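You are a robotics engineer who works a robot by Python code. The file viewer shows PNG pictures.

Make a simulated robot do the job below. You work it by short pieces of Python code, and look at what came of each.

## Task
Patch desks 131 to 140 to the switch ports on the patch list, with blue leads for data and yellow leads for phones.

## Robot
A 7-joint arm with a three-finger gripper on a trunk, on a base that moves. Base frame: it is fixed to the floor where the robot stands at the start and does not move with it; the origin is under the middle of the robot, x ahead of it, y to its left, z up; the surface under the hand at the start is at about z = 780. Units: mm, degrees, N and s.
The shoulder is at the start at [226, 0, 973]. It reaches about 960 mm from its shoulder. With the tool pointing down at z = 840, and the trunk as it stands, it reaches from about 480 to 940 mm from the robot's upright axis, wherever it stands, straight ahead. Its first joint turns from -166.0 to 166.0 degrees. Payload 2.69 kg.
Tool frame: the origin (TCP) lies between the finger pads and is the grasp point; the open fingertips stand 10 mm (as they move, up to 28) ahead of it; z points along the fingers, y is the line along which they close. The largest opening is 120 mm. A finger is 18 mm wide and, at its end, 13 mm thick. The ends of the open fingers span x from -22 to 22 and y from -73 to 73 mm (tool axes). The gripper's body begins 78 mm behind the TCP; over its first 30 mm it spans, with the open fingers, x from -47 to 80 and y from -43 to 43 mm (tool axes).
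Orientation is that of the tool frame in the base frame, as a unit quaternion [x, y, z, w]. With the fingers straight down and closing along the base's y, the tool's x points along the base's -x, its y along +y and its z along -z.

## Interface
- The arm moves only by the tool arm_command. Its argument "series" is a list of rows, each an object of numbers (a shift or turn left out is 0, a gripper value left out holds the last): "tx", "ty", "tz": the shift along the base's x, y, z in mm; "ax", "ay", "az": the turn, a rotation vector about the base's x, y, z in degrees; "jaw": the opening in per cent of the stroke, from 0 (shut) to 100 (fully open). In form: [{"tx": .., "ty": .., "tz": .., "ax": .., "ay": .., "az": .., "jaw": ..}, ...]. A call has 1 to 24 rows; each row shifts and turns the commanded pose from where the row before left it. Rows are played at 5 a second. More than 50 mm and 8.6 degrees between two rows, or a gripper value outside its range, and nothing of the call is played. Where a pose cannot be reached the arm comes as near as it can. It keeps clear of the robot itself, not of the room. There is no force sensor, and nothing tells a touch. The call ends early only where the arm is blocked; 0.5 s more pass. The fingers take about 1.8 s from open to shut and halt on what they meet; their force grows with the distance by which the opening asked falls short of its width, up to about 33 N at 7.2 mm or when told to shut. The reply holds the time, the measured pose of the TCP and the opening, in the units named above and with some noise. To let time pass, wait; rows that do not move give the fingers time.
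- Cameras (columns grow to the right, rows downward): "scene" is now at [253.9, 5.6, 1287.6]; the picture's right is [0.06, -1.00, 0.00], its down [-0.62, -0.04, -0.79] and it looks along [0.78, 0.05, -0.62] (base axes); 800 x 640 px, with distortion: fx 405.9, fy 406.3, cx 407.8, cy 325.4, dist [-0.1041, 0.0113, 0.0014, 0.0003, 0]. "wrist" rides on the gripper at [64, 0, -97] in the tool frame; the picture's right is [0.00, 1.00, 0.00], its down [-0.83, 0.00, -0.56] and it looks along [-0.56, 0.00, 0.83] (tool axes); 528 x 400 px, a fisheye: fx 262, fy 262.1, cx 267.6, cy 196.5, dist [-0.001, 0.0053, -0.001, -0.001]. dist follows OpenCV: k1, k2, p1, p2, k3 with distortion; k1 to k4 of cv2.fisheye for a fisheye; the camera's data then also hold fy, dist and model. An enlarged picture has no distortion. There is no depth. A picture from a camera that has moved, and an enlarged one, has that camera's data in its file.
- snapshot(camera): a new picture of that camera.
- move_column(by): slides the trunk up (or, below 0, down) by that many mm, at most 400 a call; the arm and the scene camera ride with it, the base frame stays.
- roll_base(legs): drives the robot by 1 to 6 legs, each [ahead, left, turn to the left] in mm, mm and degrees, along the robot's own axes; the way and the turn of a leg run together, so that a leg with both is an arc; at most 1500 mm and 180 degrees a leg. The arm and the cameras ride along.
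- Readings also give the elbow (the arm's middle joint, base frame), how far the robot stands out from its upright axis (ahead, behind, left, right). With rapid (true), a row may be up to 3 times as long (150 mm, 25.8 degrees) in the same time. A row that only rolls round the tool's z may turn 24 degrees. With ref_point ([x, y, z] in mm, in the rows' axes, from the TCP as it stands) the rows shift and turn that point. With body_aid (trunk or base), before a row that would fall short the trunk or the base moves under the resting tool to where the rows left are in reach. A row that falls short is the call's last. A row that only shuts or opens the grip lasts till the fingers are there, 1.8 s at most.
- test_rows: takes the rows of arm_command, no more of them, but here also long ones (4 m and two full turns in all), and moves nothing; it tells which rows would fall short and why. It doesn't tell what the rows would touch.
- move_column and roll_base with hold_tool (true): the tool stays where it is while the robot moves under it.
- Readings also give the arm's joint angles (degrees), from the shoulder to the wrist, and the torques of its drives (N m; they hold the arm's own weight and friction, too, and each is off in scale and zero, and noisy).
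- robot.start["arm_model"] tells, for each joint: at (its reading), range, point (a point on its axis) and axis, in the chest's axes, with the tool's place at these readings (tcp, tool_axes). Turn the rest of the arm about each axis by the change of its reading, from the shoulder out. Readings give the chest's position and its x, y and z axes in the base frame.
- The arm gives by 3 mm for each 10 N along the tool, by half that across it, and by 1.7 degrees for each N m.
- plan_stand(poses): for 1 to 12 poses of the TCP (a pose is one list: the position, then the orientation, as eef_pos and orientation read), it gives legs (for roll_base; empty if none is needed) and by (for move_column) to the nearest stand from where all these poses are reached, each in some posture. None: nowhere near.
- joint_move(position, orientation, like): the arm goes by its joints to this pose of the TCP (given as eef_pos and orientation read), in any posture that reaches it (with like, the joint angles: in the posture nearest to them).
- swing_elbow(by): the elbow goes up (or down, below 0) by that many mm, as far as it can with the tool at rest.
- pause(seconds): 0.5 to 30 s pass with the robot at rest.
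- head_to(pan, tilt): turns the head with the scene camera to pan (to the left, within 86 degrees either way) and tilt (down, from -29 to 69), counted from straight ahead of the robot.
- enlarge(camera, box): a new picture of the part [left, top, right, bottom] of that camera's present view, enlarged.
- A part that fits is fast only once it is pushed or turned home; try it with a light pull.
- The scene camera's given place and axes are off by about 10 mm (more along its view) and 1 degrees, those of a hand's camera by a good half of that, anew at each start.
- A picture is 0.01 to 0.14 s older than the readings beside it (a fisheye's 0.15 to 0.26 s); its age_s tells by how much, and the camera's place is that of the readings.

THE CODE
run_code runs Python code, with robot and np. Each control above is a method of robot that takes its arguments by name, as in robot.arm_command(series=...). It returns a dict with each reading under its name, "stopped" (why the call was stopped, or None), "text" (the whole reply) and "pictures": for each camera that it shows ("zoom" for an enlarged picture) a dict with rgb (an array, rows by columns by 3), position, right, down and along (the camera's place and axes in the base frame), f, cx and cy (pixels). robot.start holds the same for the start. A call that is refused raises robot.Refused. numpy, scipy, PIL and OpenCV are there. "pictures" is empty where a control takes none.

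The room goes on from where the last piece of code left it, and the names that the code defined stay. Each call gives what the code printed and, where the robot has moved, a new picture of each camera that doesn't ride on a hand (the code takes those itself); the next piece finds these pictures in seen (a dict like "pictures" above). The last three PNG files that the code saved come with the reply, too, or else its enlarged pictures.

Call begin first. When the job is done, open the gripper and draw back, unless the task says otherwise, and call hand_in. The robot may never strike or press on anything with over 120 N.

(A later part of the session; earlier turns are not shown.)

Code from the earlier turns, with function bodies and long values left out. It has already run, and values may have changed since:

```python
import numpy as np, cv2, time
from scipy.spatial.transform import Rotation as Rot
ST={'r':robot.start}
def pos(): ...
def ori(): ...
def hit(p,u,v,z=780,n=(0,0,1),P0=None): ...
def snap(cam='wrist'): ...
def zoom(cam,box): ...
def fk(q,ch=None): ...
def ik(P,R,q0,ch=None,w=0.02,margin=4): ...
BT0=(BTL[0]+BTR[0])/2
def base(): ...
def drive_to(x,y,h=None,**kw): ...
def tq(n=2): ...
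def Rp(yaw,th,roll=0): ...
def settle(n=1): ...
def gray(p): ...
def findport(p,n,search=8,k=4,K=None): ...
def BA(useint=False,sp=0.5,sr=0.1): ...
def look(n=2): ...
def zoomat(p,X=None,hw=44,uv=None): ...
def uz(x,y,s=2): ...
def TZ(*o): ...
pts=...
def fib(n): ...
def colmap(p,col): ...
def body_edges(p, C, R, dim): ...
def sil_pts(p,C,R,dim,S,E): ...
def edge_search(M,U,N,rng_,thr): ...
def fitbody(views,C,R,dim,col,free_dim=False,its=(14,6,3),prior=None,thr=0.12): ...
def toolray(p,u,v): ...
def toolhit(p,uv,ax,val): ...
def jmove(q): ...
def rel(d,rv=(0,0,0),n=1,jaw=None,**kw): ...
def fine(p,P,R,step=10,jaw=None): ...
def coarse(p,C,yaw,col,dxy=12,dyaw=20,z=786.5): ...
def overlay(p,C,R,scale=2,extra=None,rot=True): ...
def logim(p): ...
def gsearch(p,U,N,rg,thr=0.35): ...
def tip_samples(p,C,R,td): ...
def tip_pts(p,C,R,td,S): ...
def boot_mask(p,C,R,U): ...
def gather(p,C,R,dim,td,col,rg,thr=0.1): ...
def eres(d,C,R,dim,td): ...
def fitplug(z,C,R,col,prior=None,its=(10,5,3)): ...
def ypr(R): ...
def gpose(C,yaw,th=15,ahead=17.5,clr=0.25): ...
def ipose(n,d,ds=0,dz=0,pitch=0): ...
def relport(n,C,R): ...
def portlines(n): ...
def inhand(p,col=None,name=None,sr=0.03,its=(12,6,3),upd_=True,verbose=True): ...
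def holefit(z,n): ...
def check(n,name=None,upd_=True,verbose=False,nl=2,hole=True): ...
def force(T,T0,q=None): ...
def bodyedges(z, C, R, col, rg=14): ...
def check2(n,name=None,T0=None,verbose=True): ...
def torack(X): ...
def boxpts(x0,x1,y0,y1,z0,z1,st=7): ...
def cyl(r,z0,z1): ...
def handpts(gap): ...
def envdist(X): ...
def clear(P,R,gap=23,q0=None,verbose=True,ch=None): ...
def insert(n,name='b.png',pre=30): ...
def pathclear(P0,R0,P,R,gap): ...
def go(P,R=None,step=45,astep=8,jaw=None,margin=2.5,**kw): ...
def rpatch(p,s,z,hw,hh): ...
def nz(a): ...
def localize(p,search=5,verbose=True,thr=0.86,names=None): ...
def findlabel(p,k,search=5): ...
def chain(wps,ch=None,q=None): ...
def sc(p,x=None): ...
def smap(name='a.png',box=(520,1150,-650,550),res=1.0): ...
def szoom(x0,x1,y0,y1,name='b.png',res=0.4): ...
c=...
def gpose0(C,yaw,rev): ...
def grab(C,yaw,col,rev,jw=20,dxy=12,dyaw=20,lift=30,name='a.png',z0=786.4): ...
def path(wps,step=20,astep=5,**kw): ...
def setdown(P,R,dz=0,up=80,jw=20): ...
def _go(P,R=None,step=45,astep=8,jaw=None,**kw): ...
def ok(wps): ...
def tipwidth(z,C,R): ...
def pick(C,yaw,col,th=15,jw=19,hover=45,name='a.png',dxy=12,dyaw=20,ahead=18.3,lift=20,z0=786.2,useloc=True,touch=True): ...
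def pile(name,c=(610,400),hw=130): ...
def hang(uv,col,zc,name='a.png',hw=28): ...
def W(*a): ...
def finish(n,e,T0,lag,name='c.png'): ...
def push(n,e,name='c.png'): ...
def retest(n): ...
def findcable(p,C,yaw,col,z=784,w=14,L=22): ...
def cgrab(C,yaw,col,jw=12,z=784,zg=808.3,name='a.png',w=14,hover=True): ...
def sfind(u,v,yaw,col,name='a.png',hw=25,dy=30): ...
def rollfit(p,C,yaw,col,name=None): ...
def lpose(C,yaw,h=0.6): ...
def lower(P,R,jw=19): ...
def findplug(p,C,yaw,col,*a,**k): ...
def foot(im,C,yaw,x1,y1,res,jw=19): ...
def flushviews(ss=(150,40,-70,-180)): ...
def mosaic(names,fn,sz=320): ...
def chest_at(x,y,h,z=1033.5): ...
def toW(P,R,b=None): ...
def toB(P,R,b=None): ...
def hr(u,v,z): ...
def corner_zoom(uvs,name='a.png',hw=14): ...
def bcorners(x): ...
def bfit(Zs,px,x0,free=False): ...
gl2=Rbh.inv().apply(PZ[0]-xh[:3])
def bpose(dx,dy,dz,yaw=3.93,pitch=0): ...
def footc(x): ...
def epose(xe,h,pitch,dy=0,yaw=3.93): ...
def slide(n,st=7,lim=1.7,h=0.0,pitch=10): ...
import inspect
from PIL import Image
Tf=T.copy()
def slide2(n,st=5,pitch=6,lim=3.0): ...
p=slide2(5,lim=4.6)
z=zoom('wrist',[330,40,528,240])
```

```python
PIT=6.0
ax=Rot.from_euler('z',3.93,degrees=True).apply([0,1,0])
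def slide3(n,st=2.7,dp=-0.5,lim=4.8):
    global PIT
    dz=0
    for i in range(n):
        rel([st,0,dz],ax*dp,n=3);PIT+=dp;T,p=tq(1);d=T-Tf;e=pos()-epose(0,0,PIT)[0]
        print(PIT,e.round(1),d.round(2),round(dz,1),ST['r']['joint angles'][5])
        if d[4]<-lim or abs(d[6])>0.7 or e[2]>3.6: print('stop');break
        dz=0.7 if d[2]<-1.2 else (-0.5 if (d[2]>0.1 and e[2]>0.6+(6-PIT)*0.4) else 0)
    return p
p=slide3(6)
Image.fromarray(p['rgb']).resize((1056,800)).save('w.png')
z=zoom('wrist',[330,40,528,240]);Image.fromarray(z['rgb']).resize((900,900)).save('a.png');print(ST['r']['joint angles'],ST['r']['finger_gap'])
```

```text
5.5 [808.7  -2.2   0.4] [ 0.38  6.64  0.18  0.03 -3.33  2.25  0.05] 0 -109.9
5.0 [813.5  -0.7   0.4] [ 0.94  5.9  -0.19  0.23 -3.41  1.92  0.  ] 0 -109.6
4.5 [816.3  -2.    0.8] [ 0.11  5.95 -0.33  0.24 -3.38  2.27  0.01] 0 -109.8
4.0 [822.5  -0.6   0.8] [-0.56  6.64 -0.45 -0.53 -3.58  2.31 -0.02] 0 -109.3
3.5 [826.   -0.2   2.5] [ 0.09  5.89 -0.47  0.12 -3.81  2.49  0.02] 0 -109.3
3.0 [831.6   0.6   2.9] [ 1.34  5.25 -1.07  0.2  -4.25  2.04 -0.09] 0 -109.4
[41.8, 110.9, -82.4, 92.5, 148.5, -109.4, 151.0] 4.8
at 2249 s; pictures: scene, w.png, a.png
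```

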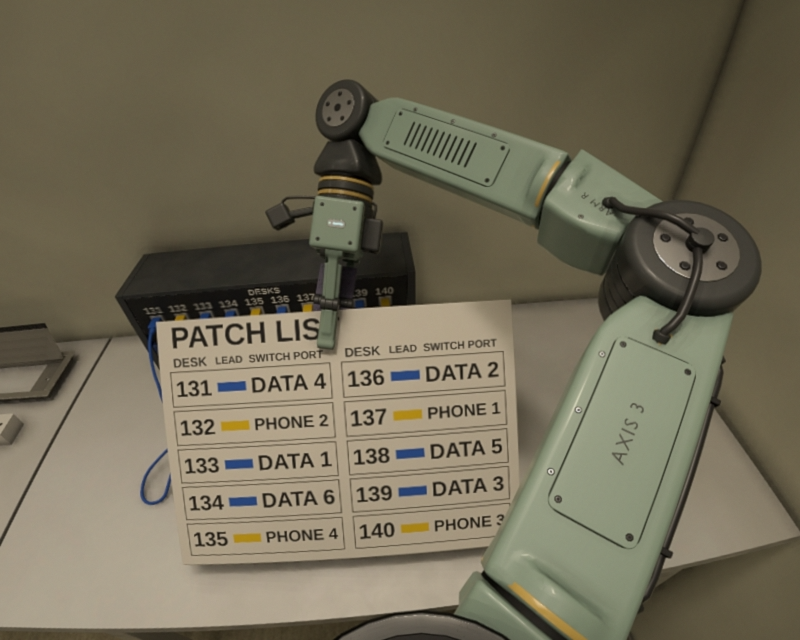

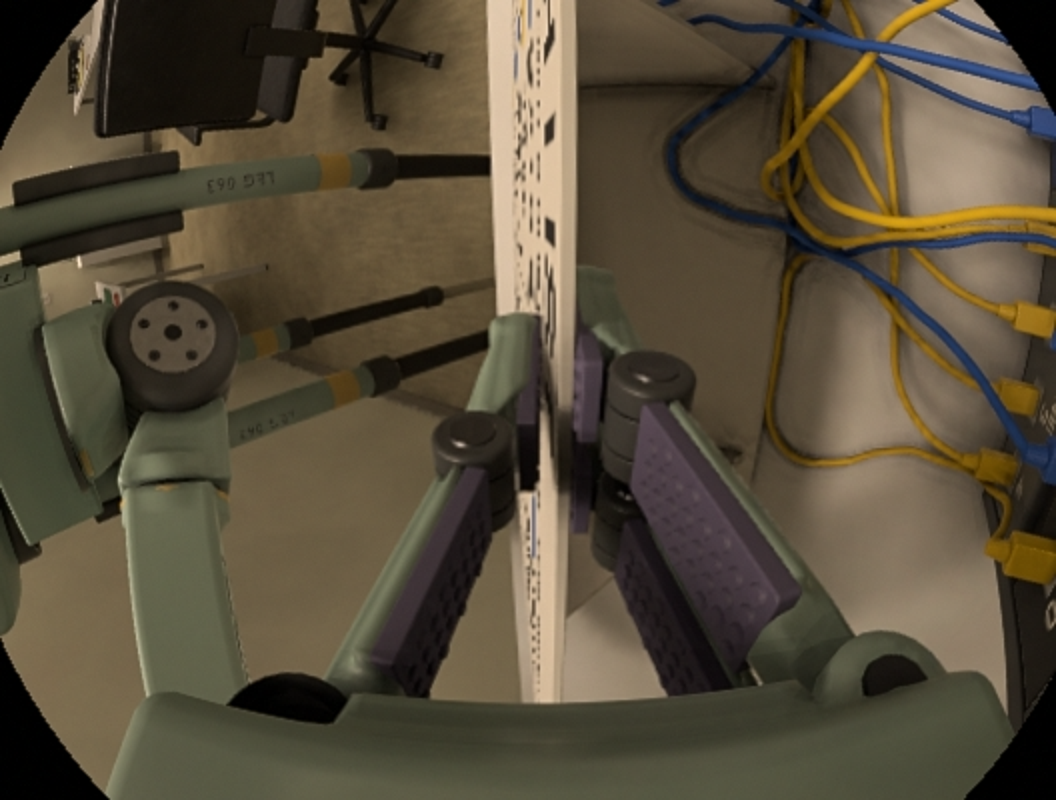

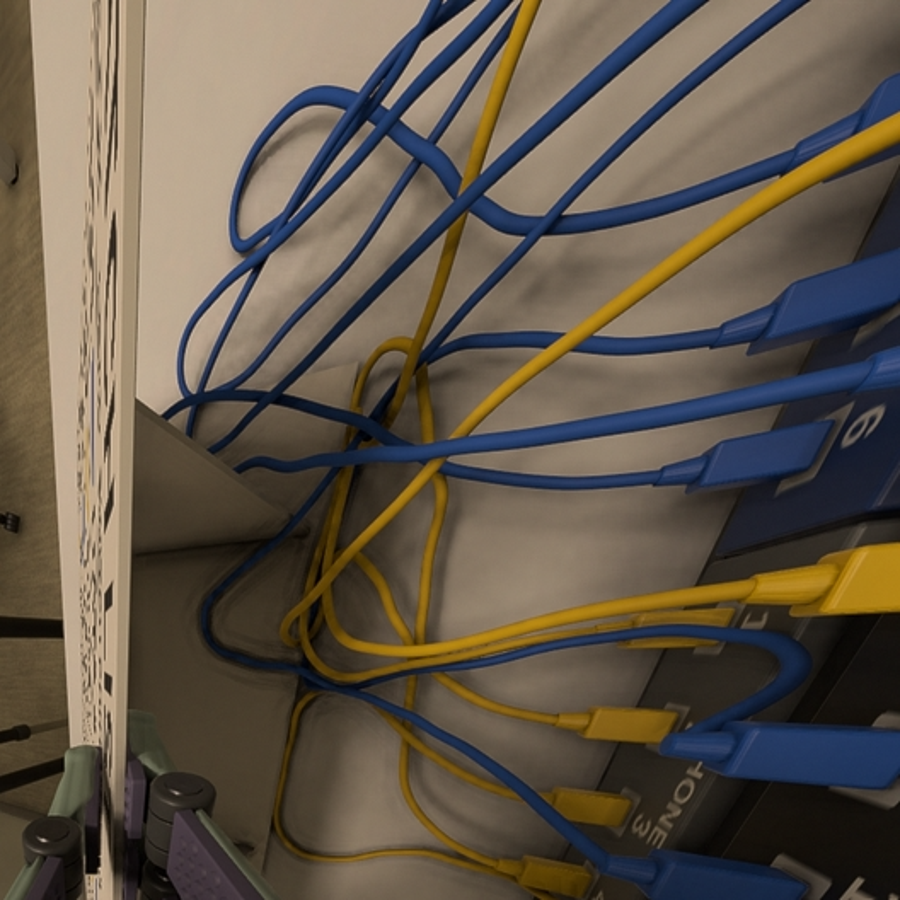

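```python
z=zoom('wrist',[365,60,435,150]);Image.fromarray(z['rgb']).resize((900,900)).save('a.png')
z2=zoom('wrist',[360,0,440,80]);Image.fromarray(z2['rgb']).resize((900,900)).save('b.png')
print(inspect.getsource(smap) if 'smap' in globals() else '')
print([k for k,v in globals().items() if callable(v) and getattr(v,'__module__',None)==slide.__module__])
print(p.keys())
```

```text
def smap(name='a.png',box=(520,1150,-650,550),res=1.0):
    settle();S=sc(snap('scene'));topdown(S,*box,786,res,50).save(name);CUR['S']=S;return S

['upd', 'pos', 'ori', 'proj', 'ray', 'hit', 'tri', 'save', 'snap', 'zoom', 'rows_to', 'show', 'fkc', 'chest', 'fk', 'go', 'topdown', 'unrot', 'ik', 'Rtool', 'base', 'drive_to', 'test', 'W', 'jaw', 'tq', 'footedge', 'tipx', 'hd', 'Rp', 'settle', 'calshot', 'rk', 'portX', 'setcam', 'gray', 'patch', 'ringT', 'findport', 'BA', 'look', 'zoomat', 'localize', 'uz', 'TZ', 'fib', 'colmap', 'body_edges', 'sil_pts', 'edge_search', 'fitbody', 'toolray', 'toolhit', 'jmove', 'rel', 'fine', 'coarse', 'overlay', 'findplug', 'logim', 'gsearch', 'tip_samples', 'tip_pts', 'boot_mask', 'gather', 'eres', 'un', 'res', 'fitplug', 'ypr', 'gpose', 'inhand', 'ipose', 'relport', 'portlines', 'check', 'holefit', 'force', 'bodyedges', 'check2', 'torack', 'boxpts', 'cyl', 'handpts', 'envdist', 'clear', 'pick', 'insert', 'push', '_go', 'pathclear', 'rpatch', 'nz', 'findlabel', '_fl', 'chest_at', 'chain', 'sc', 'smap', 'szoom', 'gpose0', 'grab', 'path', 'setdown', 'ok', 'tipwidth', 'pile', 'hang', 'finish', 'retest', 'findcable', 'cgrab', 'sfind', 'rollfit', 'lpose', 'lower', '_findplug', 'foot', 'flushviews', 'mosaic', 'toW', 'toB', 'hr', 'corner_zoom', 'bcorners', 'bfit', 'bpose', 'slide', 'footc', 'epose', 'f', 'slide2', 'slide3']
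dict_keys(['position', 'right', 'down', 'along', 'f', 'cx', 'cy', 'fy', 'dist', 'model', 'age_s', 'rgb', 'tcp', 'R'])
at 2249 s; pictures: a.png, b.png
```

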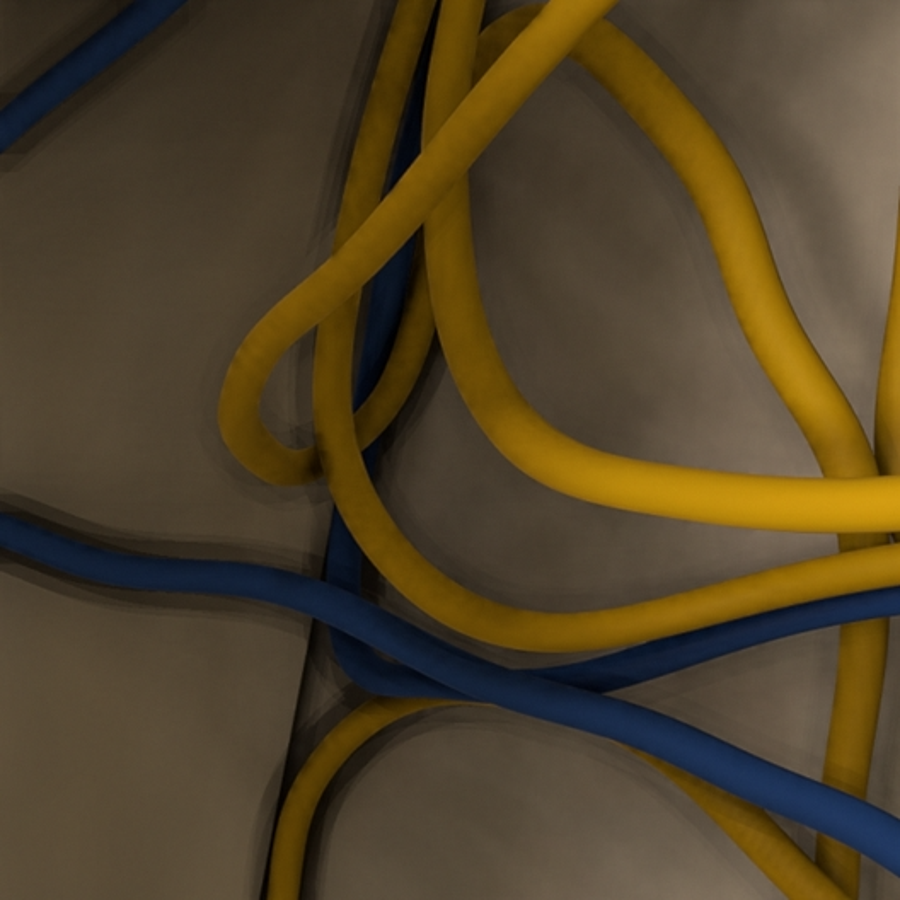

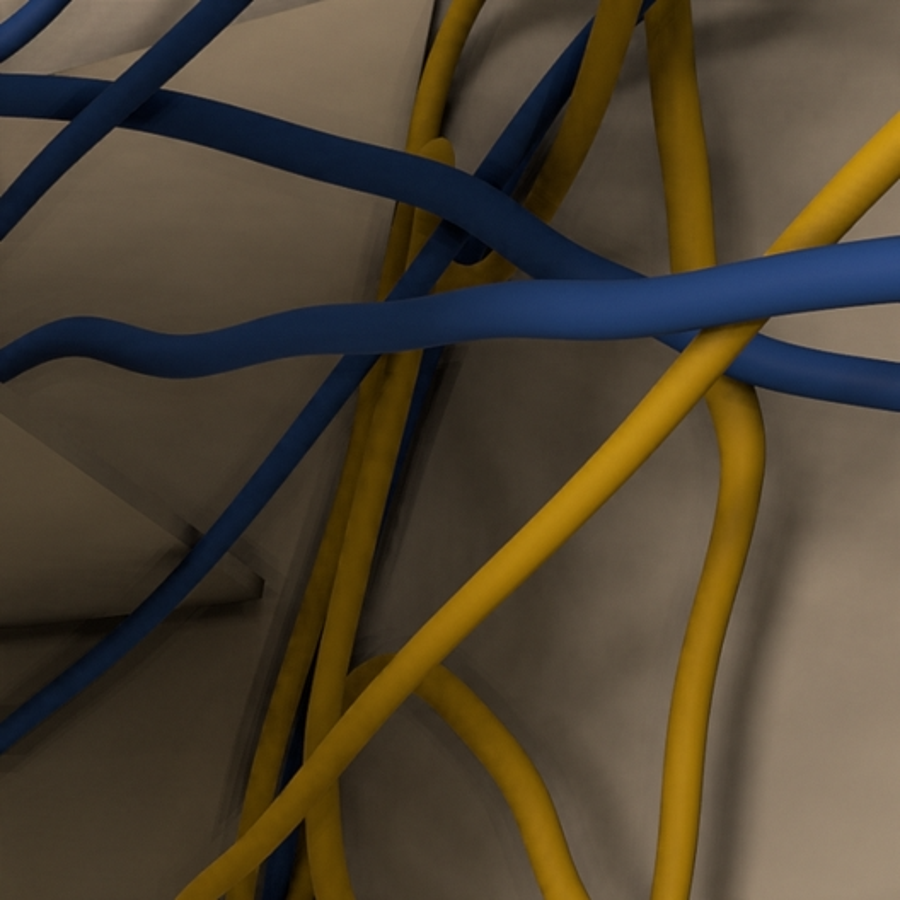

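```python
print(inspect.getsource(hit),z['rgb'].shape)
k=z['rgb'].shape[1]/900
pts=[hit(z,np.array(uv)*k,782.5) if hit.__code__.co_argcount>=3 else None for uv in [(312,625),(296,720),(265,890)]]+[hit(z2,np.array(uv)*k,782.5) for uv in [(433,10),(385,250)]]
pts=np.array([np.ravel(q) for q in pts]);print(pts.round(1))
c=np.polyfit(pts[:,1],pts[:,0],1);print('x at y=-12',np.polyval(c,-12),'yaw',-np.degrees(np.arctan(c[0])))
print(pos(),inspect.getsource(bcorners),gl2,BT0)
```

```text
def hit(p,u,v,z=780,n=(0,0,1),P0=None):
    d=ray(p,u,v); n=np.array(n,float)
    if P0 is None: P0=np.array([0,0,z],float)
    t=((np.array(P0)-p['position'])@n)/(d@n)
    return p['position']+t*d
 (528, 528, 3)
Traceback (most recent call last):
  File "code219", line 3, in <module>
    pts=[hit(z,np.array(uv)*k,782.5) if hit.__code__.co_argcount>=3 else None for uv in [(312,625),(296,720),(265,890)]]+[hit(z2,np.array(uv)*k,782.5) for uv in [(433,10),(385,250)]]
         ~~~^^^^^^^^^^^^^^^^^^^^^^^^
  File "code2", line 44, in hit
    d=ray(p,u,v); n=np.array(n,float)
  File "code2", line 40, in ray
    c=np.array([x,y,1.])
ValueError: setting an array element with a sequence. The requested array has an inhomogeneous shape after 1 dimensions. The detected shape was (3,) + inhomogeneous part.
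at 2249 s; pictures: none, as the robot has not moved
```

```python
k=528/900
pts=[hit(z,u*k,v*k,782.5) for u,v in [(312,625),(296,720),(265,890)]]+[hit(z2,u*k,v*k,782.5) for u,v in [(433,10),(385,250)]]
pts=np.array(pts);print(pts.round(1))
c=np.polyfit(pts[:,1],pts[:,0],1);print('x at y=-12',np.polyval(c,-12),'yaw',-np.degrees(np.arctan(c[0])))
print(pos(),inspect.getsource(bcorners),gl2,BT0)
```

```text
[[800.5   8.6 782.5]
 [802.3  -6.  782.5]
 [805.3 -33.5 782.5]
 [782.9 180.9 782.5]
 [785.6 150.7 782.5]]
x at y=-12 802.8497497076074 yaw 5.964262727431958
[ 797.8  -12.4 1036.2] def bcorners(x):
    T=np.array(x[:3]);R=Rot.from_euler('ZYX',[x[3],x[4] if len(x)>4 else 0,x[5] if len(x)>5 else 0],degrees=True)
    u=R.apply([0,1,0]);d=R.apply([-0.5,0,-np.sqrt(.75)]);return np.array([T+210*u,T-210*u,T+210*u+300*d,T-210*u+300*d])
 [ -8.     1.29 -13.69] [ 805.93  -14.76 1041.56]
at 2249 s; pictures: none, as the robot has not moved
```

```python
P1,R1=epose(804,1.0,0)
p=snap();d=P1-p['tcp'];d[1]=0;print(d)
for i in range(6):
    rel(d/6,ax*(-0.5),n=3);PIT-=0.5;T,p=tq(1);print(PIT,pos().round(1),(T-Tf).round(2),ST['r']['finger_gap'],(p['R']*R1.inv()).as_rotvec(degrees=True).round(1))
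Image.fromarray(p['rgb']).resize((1056,800)).save('w.png')
z=zoom('wrist',[330,40,528,240]);Image.fromarray(z['rgb']).resize((900,900)).save('a.png');print(ST['r']['joint angles'])
```

```text
[-40.78   0.    -4.  ]
2.5 [ 790.9  -14.  1034.9] [ 0.93  6.1   0.26  0.21 -3.07  1.41 -0.01] 3.2 [-0.3  4.6  0.3]
2.0 [ 786.2  -13.7 1034.2] [ 0.44  5.04 -0.5   0.47 -2.66  1.09  0.18] 3.2 [-0.3  3.4  0.2]
1.5 [ 779.3  -13.  1034.5] [-0.68  4.29 -0.57  1.07 -2.    1.39  0.27] 3.2 [-0.4  2.4  0.1]
1.0 [ 772.7  -14.  1032.4] [-0.94  3.41 -0.62  0.83 -1.62  1.15  0.32] 3.2 [-0.3  1.8  0.2]
0.5 [ 767.2  -12.5 1031.2] [-0.65  3.31 -0.63  0.8  -1.6   1.    0.37] 3.2 [-0.3  1.2  0.2]
0.0 [ 758.7  -11.9 1030. ] [-0.06  3.48  0.52  0.99 -0.87 -0.07  0.13] 3.2 [-0.2  0.4 -0. ]
[48.3, 112.1, -77.7, 104.3, 147.3, -102.5, 154.1]
at 2258 s; pictures: scene, w.png, a.png
```

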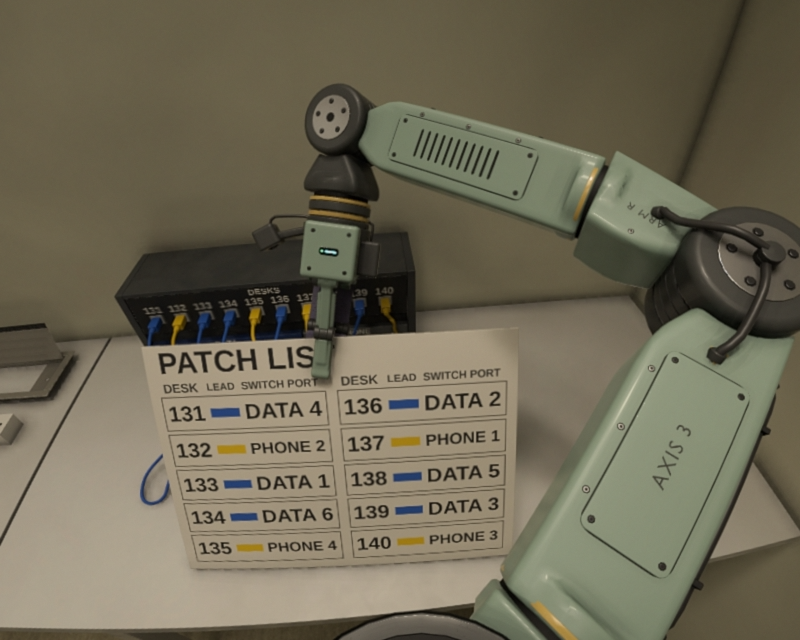

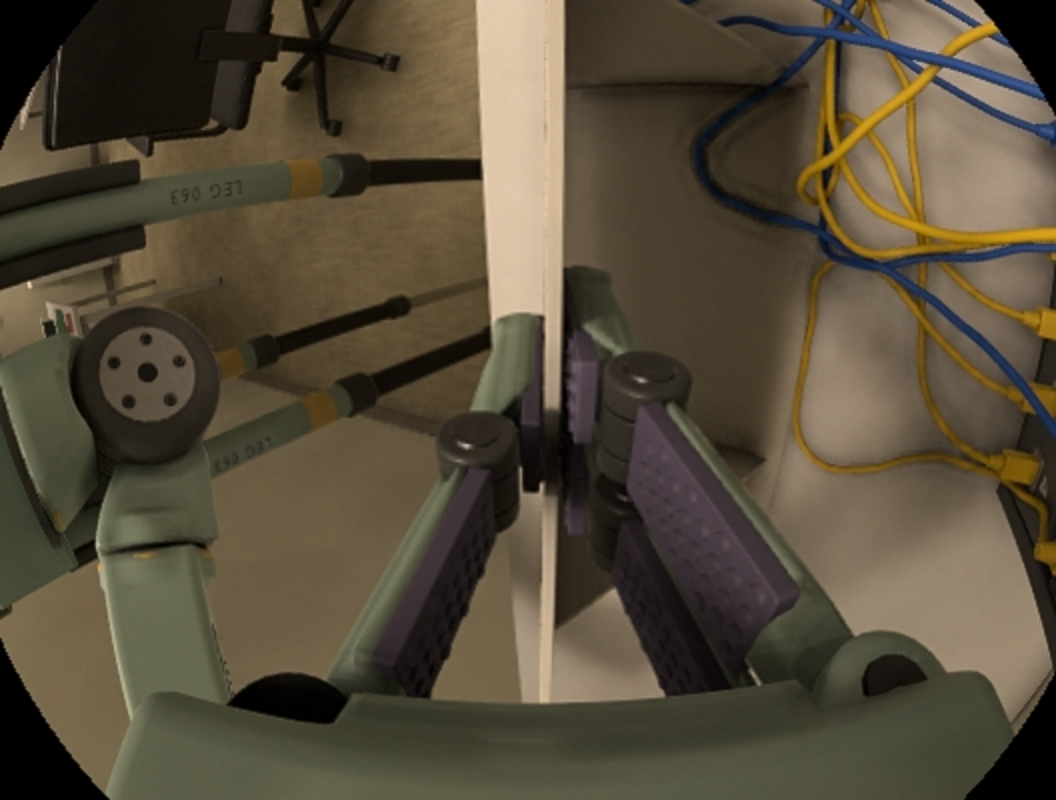

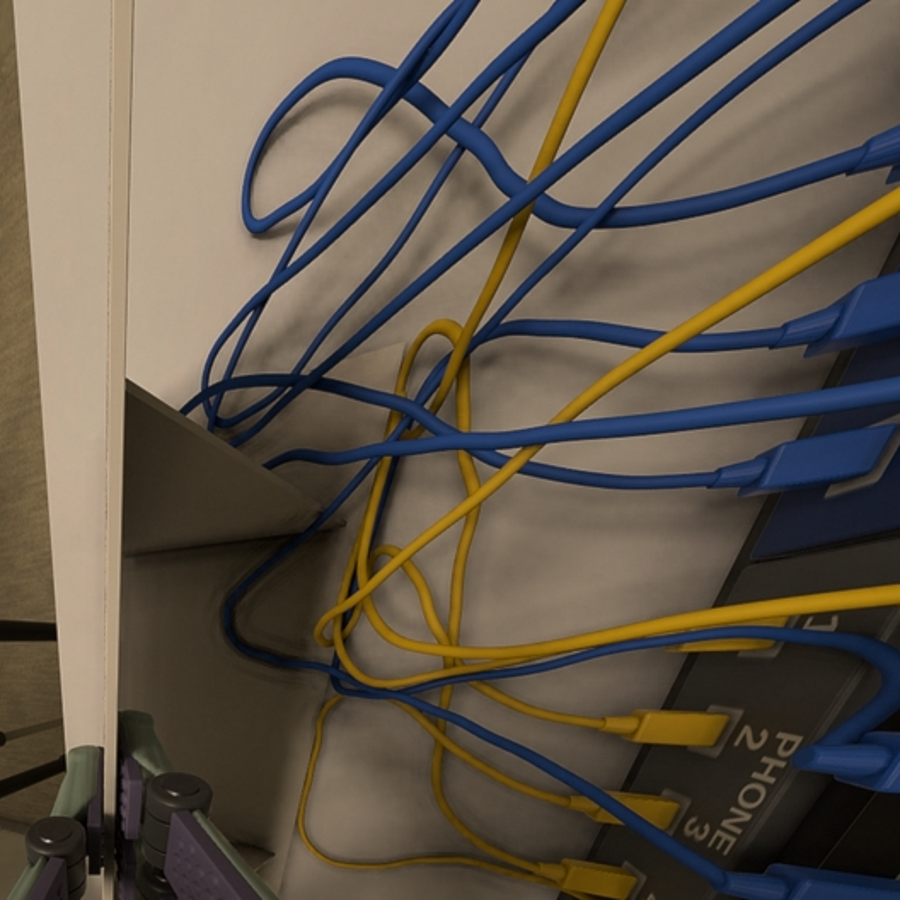

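```python
robot.arm_command(series=[dict(jaw=float(v)) for v in (3,5,7,10,14,18,24,30,35,35)])
T,p=tq(2);print(pos().round(1),(T-Tf).round(2),ST['r']['finger_gap'])
Image.fromarray(p['rgb']).resize((1056,800)).save('w.png')
R=ori();tz=R.apply([0,0,1]);print(tz)
for L in (40,60,80): print(L,ok([(pos()-tz*L,R)]))
print(ok([(pos()-tz*50,R),(pos()-tz*50+[-120,0,10],R)]))
```

```text
[ 759.2  -11.8 1029.2] [ 0.08  3.47  0.71  0.8  -0.8   0.1  -0.06] 42.0
[-0.52  0.15 -0.84]
every row is in reach
40 True
every row is in reach
60 True
every row is in reach
80 True
every row is in reach
True
at 2262 s; pictures: scene, w.png
```

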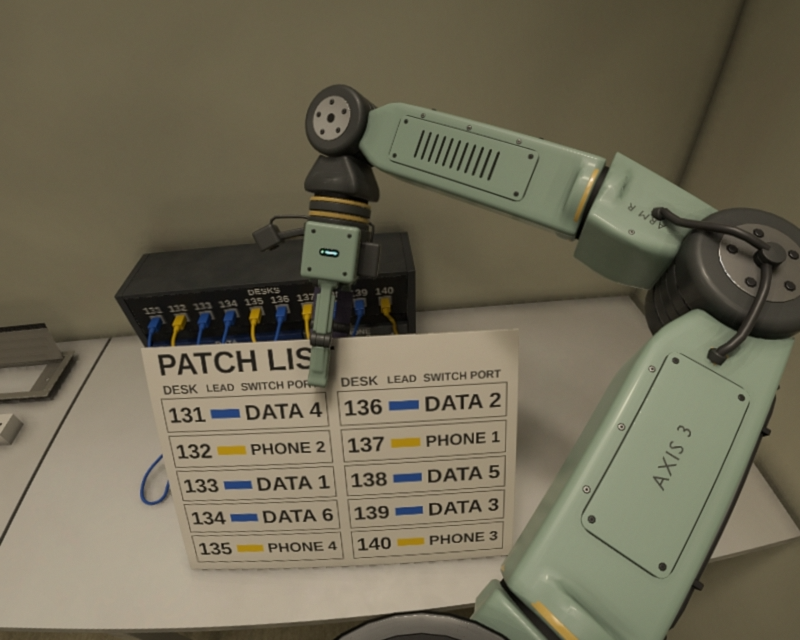

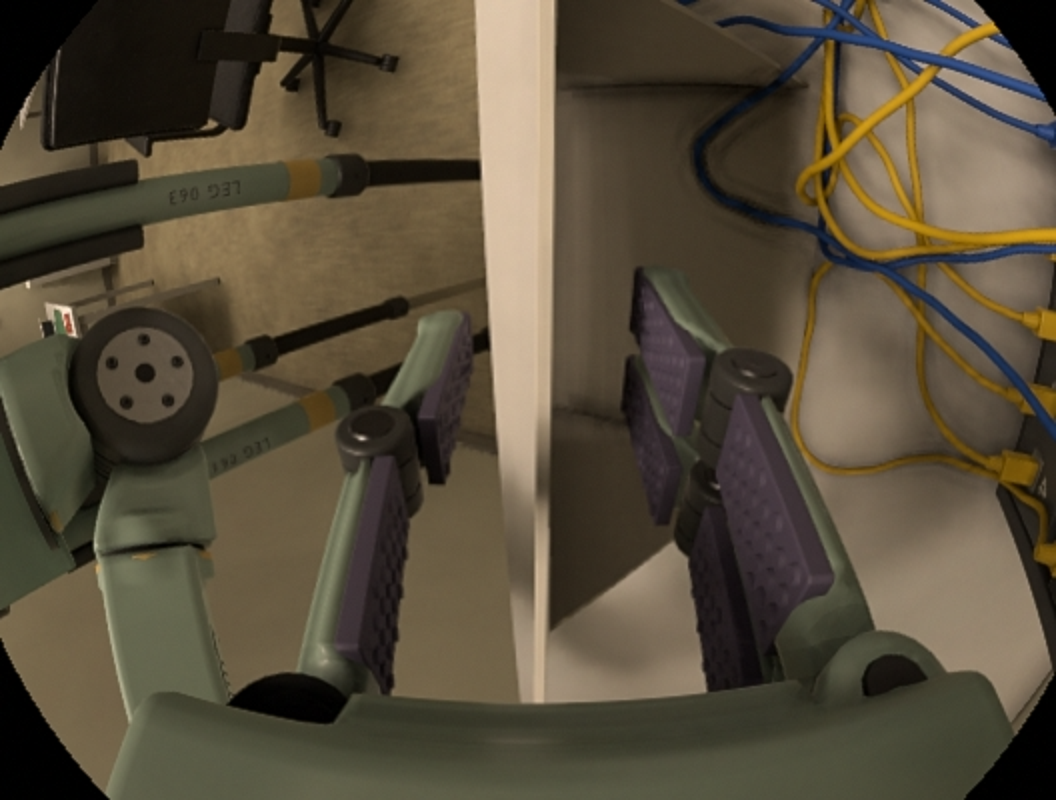

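```python
rel(-tz*80,n=8)
settle()
print(pos(),ST['r']['joint angles'])
Zs=corner_zoom([(142,348),(517,329),(191,569),(510,556)])
p=snap();Image.fromarray(p['rgb']).resize((1056,800)).save('w.png')
```

```text
[ 801.7  -24.6 1096.2] [44.1, 116.1, -76.4, 89.5, 149.6, -112.4, 150.8]
at 2264 s; pictures: scene, a.png, w.png
```

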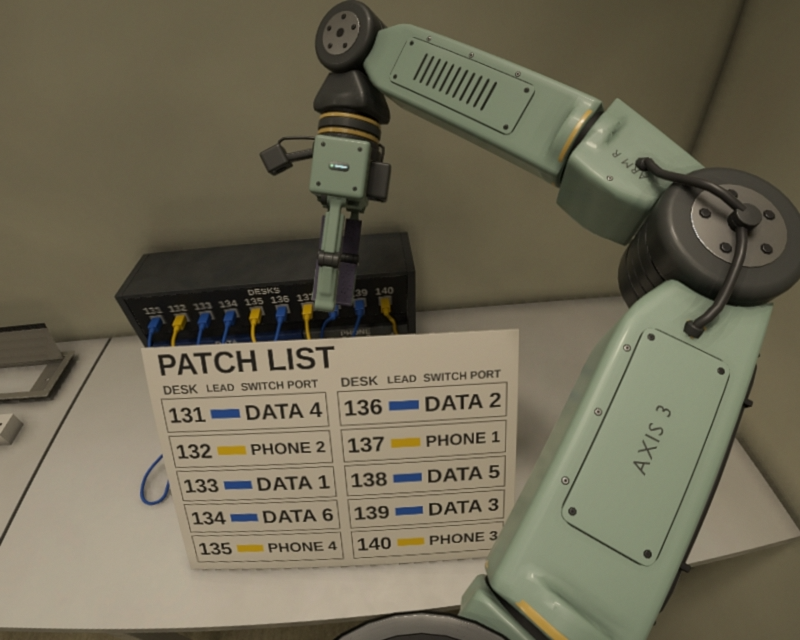

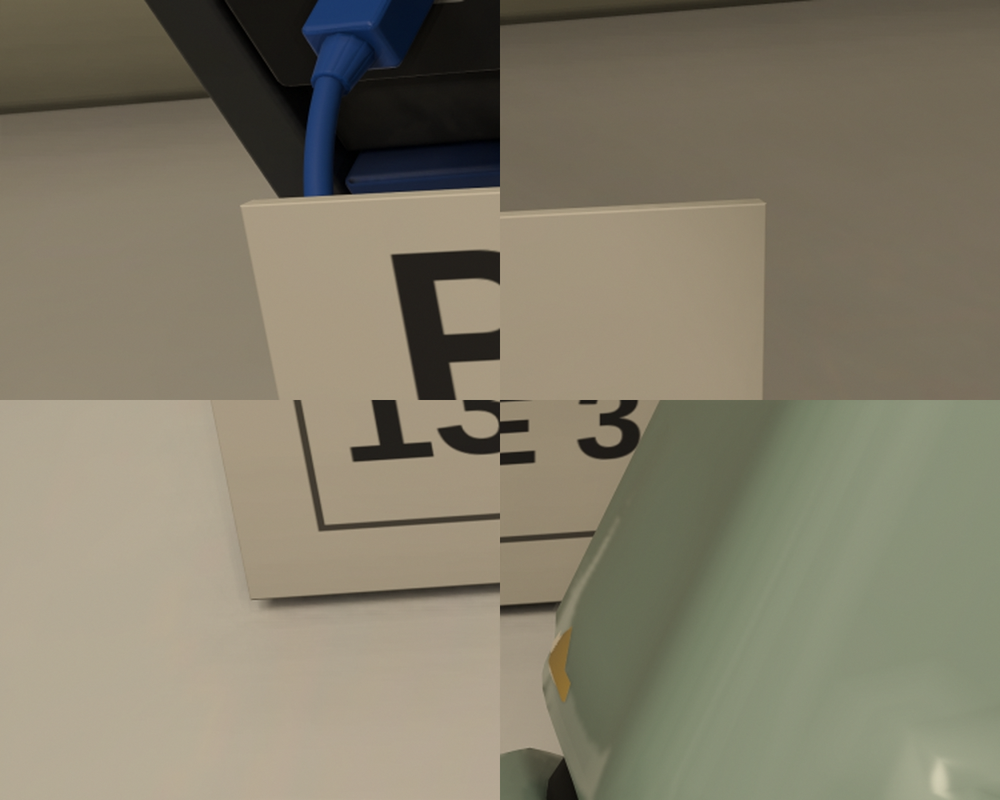

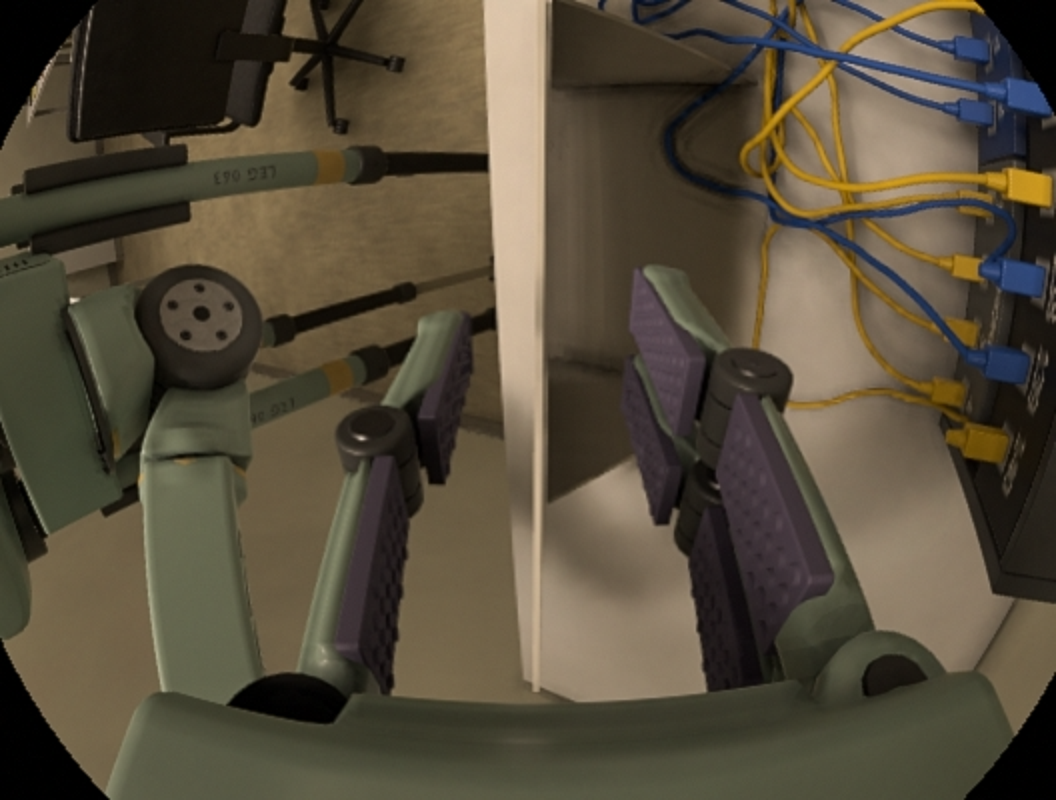

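```python
x=bfit(Zs[:3],[(242,206),(765,204),(250,599)],[765,-12,1044,4])
print('offset',np.array(x[:3])-BT0)
Image.fromarray(robot.start['pictures']['scene']['rgb']).save('s0.png')
```

```text
[ 766.98  -15.01 1042.22    4.39] res px [ 1.4 -1.4 -0.9 -0.  -0.7  1.7]
offset [-38.96  -0.25   0.66]
at 2264 s; pictures: s0.png
```

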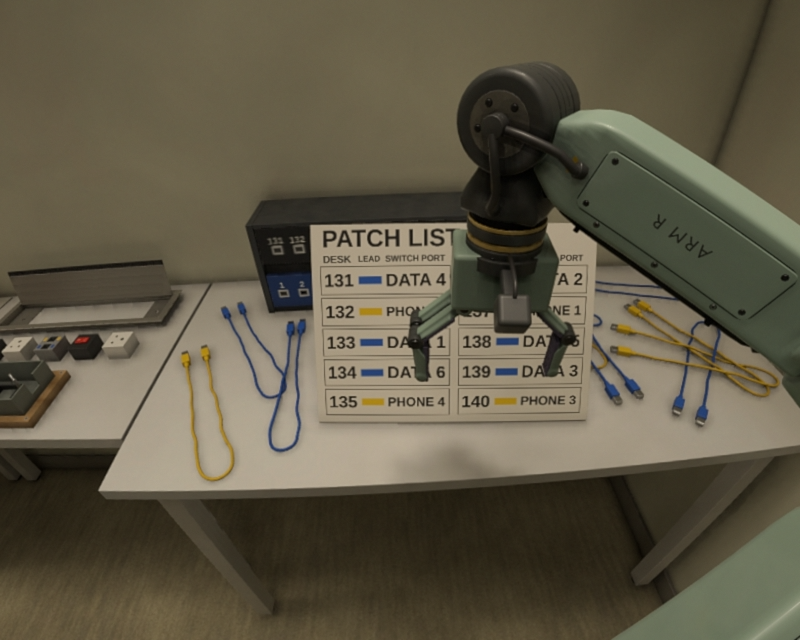

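```python
R=ori();P=pos()
w=[(P+[-10,0,30],R),(P+[-130,-10,50],R)]
print(ok(w))
q=chain(w)
# candidate normal-wrist poses with base at (60,-60)
print(robot.start['arm_model']['joints'][0].keys() if 'joints' in robot.start['arm_model'] else robot.start['arm_model'].keys())
print(robot.start['joint angles'],robot.start['eef_pos'],robot.start['chest position'])
```

```text
every row is in reach
True
clear hand(rack,back,right) [197. 174. 526.] arm [292. 141. 269.] ik err 0.0 [  45.  120.  -75.   88.  153. -114.  151.]
clear hand(rack,back,right) [301. 295. 531.] arm [349. 262. 224.] ik err 0.0 [  59.  120.  -60.  108.  163. -109.  162.]
dict_keys(['at', 'range', 'point', 'axis', 'slides', 'tcp', 'tool_axes'])
[70.9, 105.6, -55.1, 118.4, -57.7, 110.9, -121.4] [563.0, -48.2, 999.0] [126.1, -0.9, 972.5]
at 2264 s; pictures: scene
```

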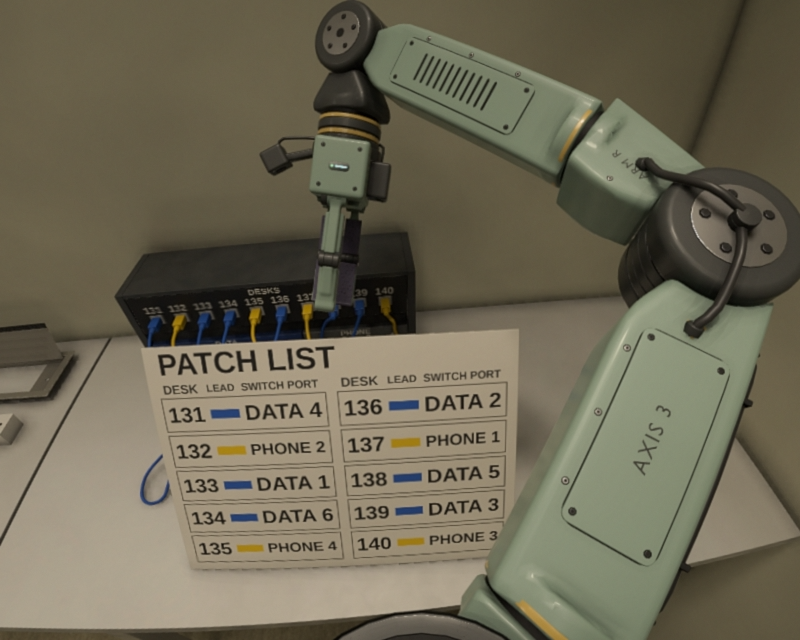

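```python
R=ori();P=pos()
path([(P+[-10,0,30],R),(P+[-100,-10,50],R)],step=20)
print(pos(),ST['r']['joint angles'])
drive_to(60,-30,0)
print(pos(),base())
q0=np.array([70.9,105.6,-55.1,118.4,-57.7,110.9,-121.4])
for P_,R_ in W((520,-60,1130,0,0),(530,0,1000,7.7,10),(560,10,880,7.7,25),(585,10,805,7.7,25),(640,10,805,7.7,25)):
    c,e,q0=clear(P_,R_,gap=120,q0=q0);print('   elbow,wrist',fk(q0)[2][[3,5]].round())
```

```text
[ 700.9  -32.7 1145.9] [54.5, 118.1, -62.4, 102.9, 159.7, -111.2, 161.6]
base [ 61.4 -26.3   0.3] []
[ 560.4   55.9 1144.5] [ 61.4 -26.3   0.3]
clear hand(rack,back,right) [436. 539. 529.] arm [536. 533. 275.] ik err 0.0 [  79.  112.  -39.  123.  -39.  114. -114.]
   elbow,wrist [[ 372. -342. 1194.]
 [ 520.  -60. 1365.]]
clear hand(rack,back,right) [406. 539. 587.] arm [480. 557. 264.] ik err 0.0 [  74.  105.  -48.  145.  -56.   96. -108.]
   elbow,wrist [[ 409. -349. 1151.]
 [ 490.   -6. 1232.]]
clear hand(rack,back,right) [370. 509. 594.] arm [382. 497. 265.] ik err 73.1 [  66.   96.  -72.  146.  -88.   90. -107.]
   elbow,wrist [[ 464. -340. 1082.]
 [ 548.    9. 1124.]]
clear hand(rack,back,right) [345. 484. 590.] arm [346. 483. 305.] ik err 62.2 [  63.  117. -101.  146. -103.   57.  -99.]
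   elbow,wrist [[ 466. -300. 1194.]
 [ 563.    6. 1027.]]
clear hand(rack,back,right) [291. 430. 584.] arm [346. 483. 323.] ik err 17.9 [  62.  123. -105.  146. -110.   50.  -93.]
   elbow,wrist [[ 462. -283. 1224.]
 [ 563.   -1. 1021.]]
at 2268 s; pictures: scene
```

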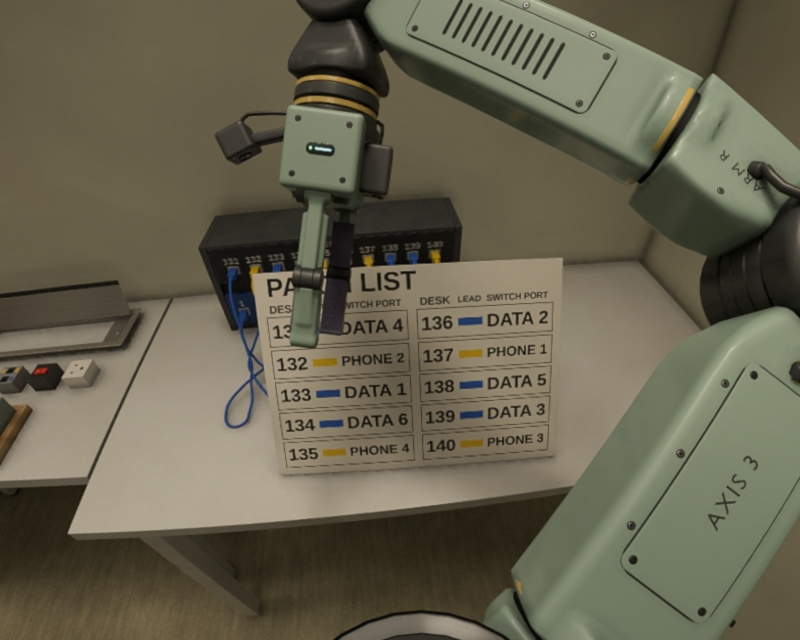

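```python
drive_to(3,0,0)
print(pos(),base(),ST['r']['joint angles'])
q0=np.array([70.9,105.6,-55.1,118.4,-57.7,110.9,-121.4])
for P_,R_ in W((500,0,1130,0,0),(540,0,1000,7.7,5),(565,10,880,7.7,15),(585,10,805,7.7,15),(640,10,805,7.7,15)):
    c,e,q0=clear(P_,R_,gap=120,q0=q0);print('   elbow,wrist',fk(q0)[2][[3,5]].round())
print(robot.start['head pan, tilt'],ST['r']['head pan, tilt'])
```

```text
base [ 7.6 -3.8  0.3] []
[ 502.7   81.9 1145.1] [ 7.6 -3.8  0.3] [54.4, 118.1, -62.5, 102.9, 159.6, -111.2, 161.6]
clear hand(rack,back,right) [448. 551. 591.] arm [546. 546. 326.] ik err 0.0 [  71.  115.  -44.  119.  -43.  112. -112.]
   elbow,wrist [[ 356. -292. 1208.]
 [ 500.   -0. 1365.]]
clear hand(rack,back,right) [398. 522. 586.] arm [455. 527. 299.] ik err 0.0 [  70.  103.  -58.  133.  -62.  101. -119.]
   elbow,wrist [[ 373. -318. 1134.]
 [ 520.   -3. 1235.]]
clear hand(rack,back,right) [368. 507. 593.] arm [419. 541. 285.] ik err 0.0 [  72.   94.  -76.  145.  -90.   89. -115.]
   elbow,wrist [[ 371. -332. 1066.]
 [ 505.    2. 1107.]]
clear hand(rack,back,right) [349. 488. 590.] arm [385. 521. 286.] ik err 0.0 [  71.   89.  -90.  143. -104.   84. -115.]
   elbow,wrist [[ 380. -330. 1028.]
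 [ 525.    2. 1032.]]
clear hand(rack,back,right) [294. 433. 584.] arm [331. 467. 296.] ik err 0.0 [  66.   89.  -90.  133. -104.   83. -120.]
   elbow,wrist [[ 407. -316. 1028.]
 [ 580.    2. 1032.]]
[3.3, 38.2] [-0.1, 42.0]
at 2270 s; pictures: scene
```

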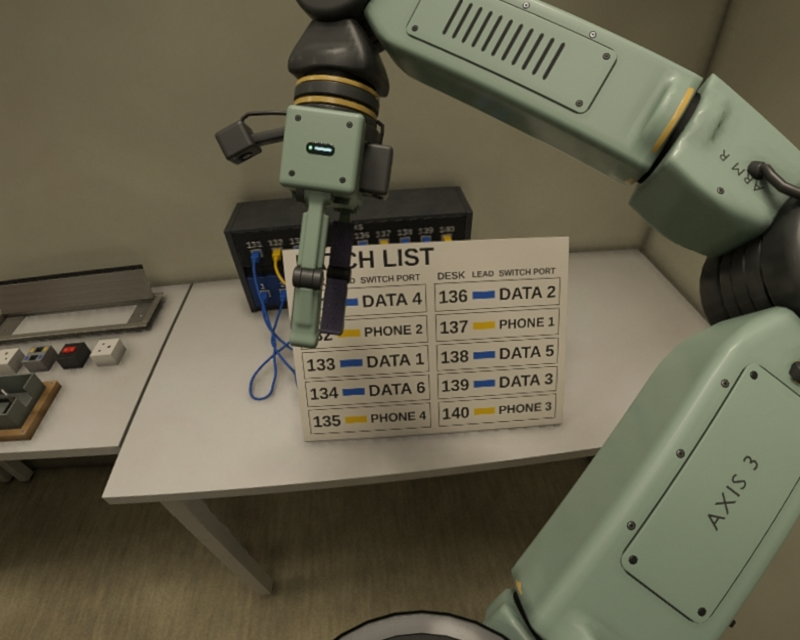

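```python
q0=np.array([70.9,105.6,-55.1,118.4,-57.7,110.9,-121.4])
q,e=ik(np.array([500,20,1140.]),Rp(0,3),q0);print(q.round(),e)
qa=np.array(ST['r']['joint angles'])
for t in np.linspace(0,1,9): print(fk(qa+(q-qa)*t)[0].round(),end=' ')
jmove(q)
```

```text
[  69.  117.  -43.  119.  -43.  110. -110.] 0.0023016697192127897
[ 502.   83. 1146.] [ 625.  143. 1137.] [ 731.  175. 1223.] [ 742.  201. 1356.] [ 650.  233. 1444.] [ 522.  256. 1423.] [ 444.  237. 1309.] [ 451.  154. 1187.] [ 500.   20. 1140.] refused it found no way there; nothing moved
at 2270 s; pictures: scene
```

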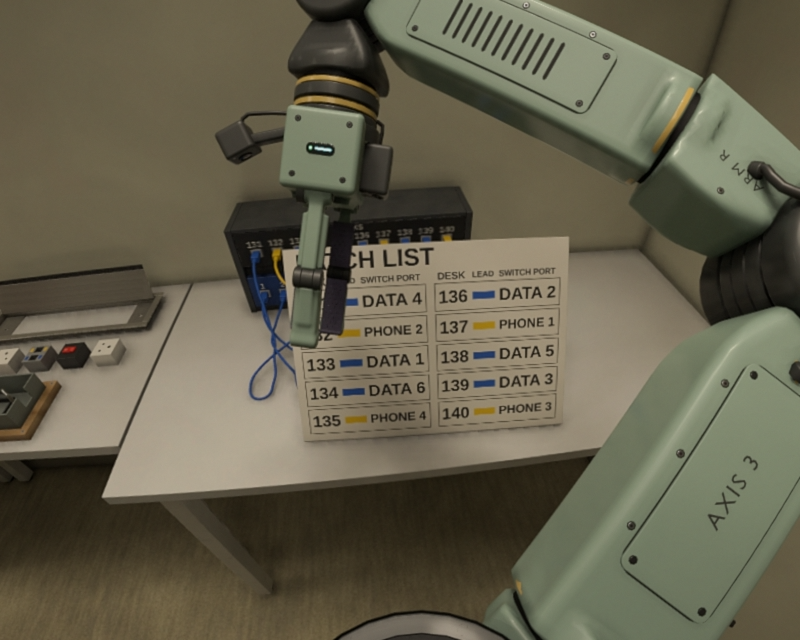

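```python
for t in (0.22,0.42,0.6,0.8,1.0):
    qq=qa+(q-qa)*t
    if not jmove(qq): break
print(pos(),ST['r']['joint angles'])
```

```text
t 2271.5 pos [710.7, 168.5, 1195.6] q [0.295, 0.866, 0.371, 0.161] gap 42.0 J [55.9, 115.1, -56.4, 106.8, 111.7, -65.3, 103.8] elbow [433.0, -247.3, 1206.7]
t 2273.3 pos [718.8, 210.9, 1395.6] q [-0.297, 0.581, 0.293, 0.699] gap 42.0 J [63.6, 121.2, -55.9, 109.9, 71.5, -14.4, 53.9] elbow [390.9, -254.8, 1237.0]
t 2275.6 pos [546.2, 253.2, 1435.8] q [-0.591, -0.068, -0.099, 0.798] gap 42.0 J [61.8, 115.9, -50.0, 112.5, 32.8, 20.1, 2.6] elbow [403.3, -267.5, 1213.4]
t 2277.3 pos [436.6, 211.8, 1254.6] q [0.409, 0.761, 0.315, -0.392] gap 42.0 J [63.5, 114.5, -45.7, 115.6, -6.5, 65.9, -51.9] elbow [396.0, -273.2, 1207.8]
t 2279.2 pos [501.9, 20.4, 1140.0] q [0.002, 1.0, 0.0, 0.025] gap 42.0 J [70.4, 117.9, -43.1, 118.8, -42.8, 108.9, -110.7] elbow [355.5, -279.6, 1223.8]
[ 501.9   20.4 1140. ] [70.4, 117.9, -43.1, 118.8, -42.8, 108.9, -110.7]
at 2279 s; pictures: scene
```

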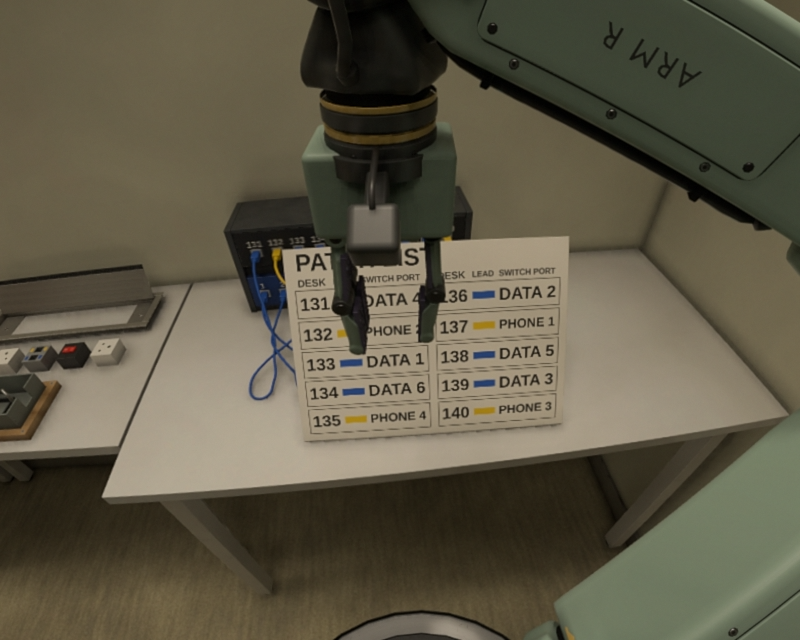

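```python
settle()
Zs=corner_zoom([(283,250),(569,236),(304,441),(562,423)])
S0=sc(robot.start['pictures']['scene']);S1=sc(snap('scene'))
def crops(S,uvs,hw=15,k=10):
    M=Image.new('RGB',(2*hw*k*len(uvs),2*hw*k))
    for i,(u,v) in enumerate(uvs): M.paste(Image.fromarray(S['rgb'][v-hw:v+hw,u-hw:u+hw]).resize((2*hw*k,2*hw*k),Image.BICUBIC),(i*2*hw*k,0))
    return M
A0=[(311,226),(319,421),(589,419),(100,488),(247,226)];A1=[(283,250),(304,441),(562,423),(103,497),(225,232)]
M=Image.new('RGB',(1500,600));M.paste(crops(S0,A0),(0,0));M.paste(crops(S1,A1),(0,300));M.save('b.png')
```

```text
at 2280 s; pictures: scene, a.png, b.png
```

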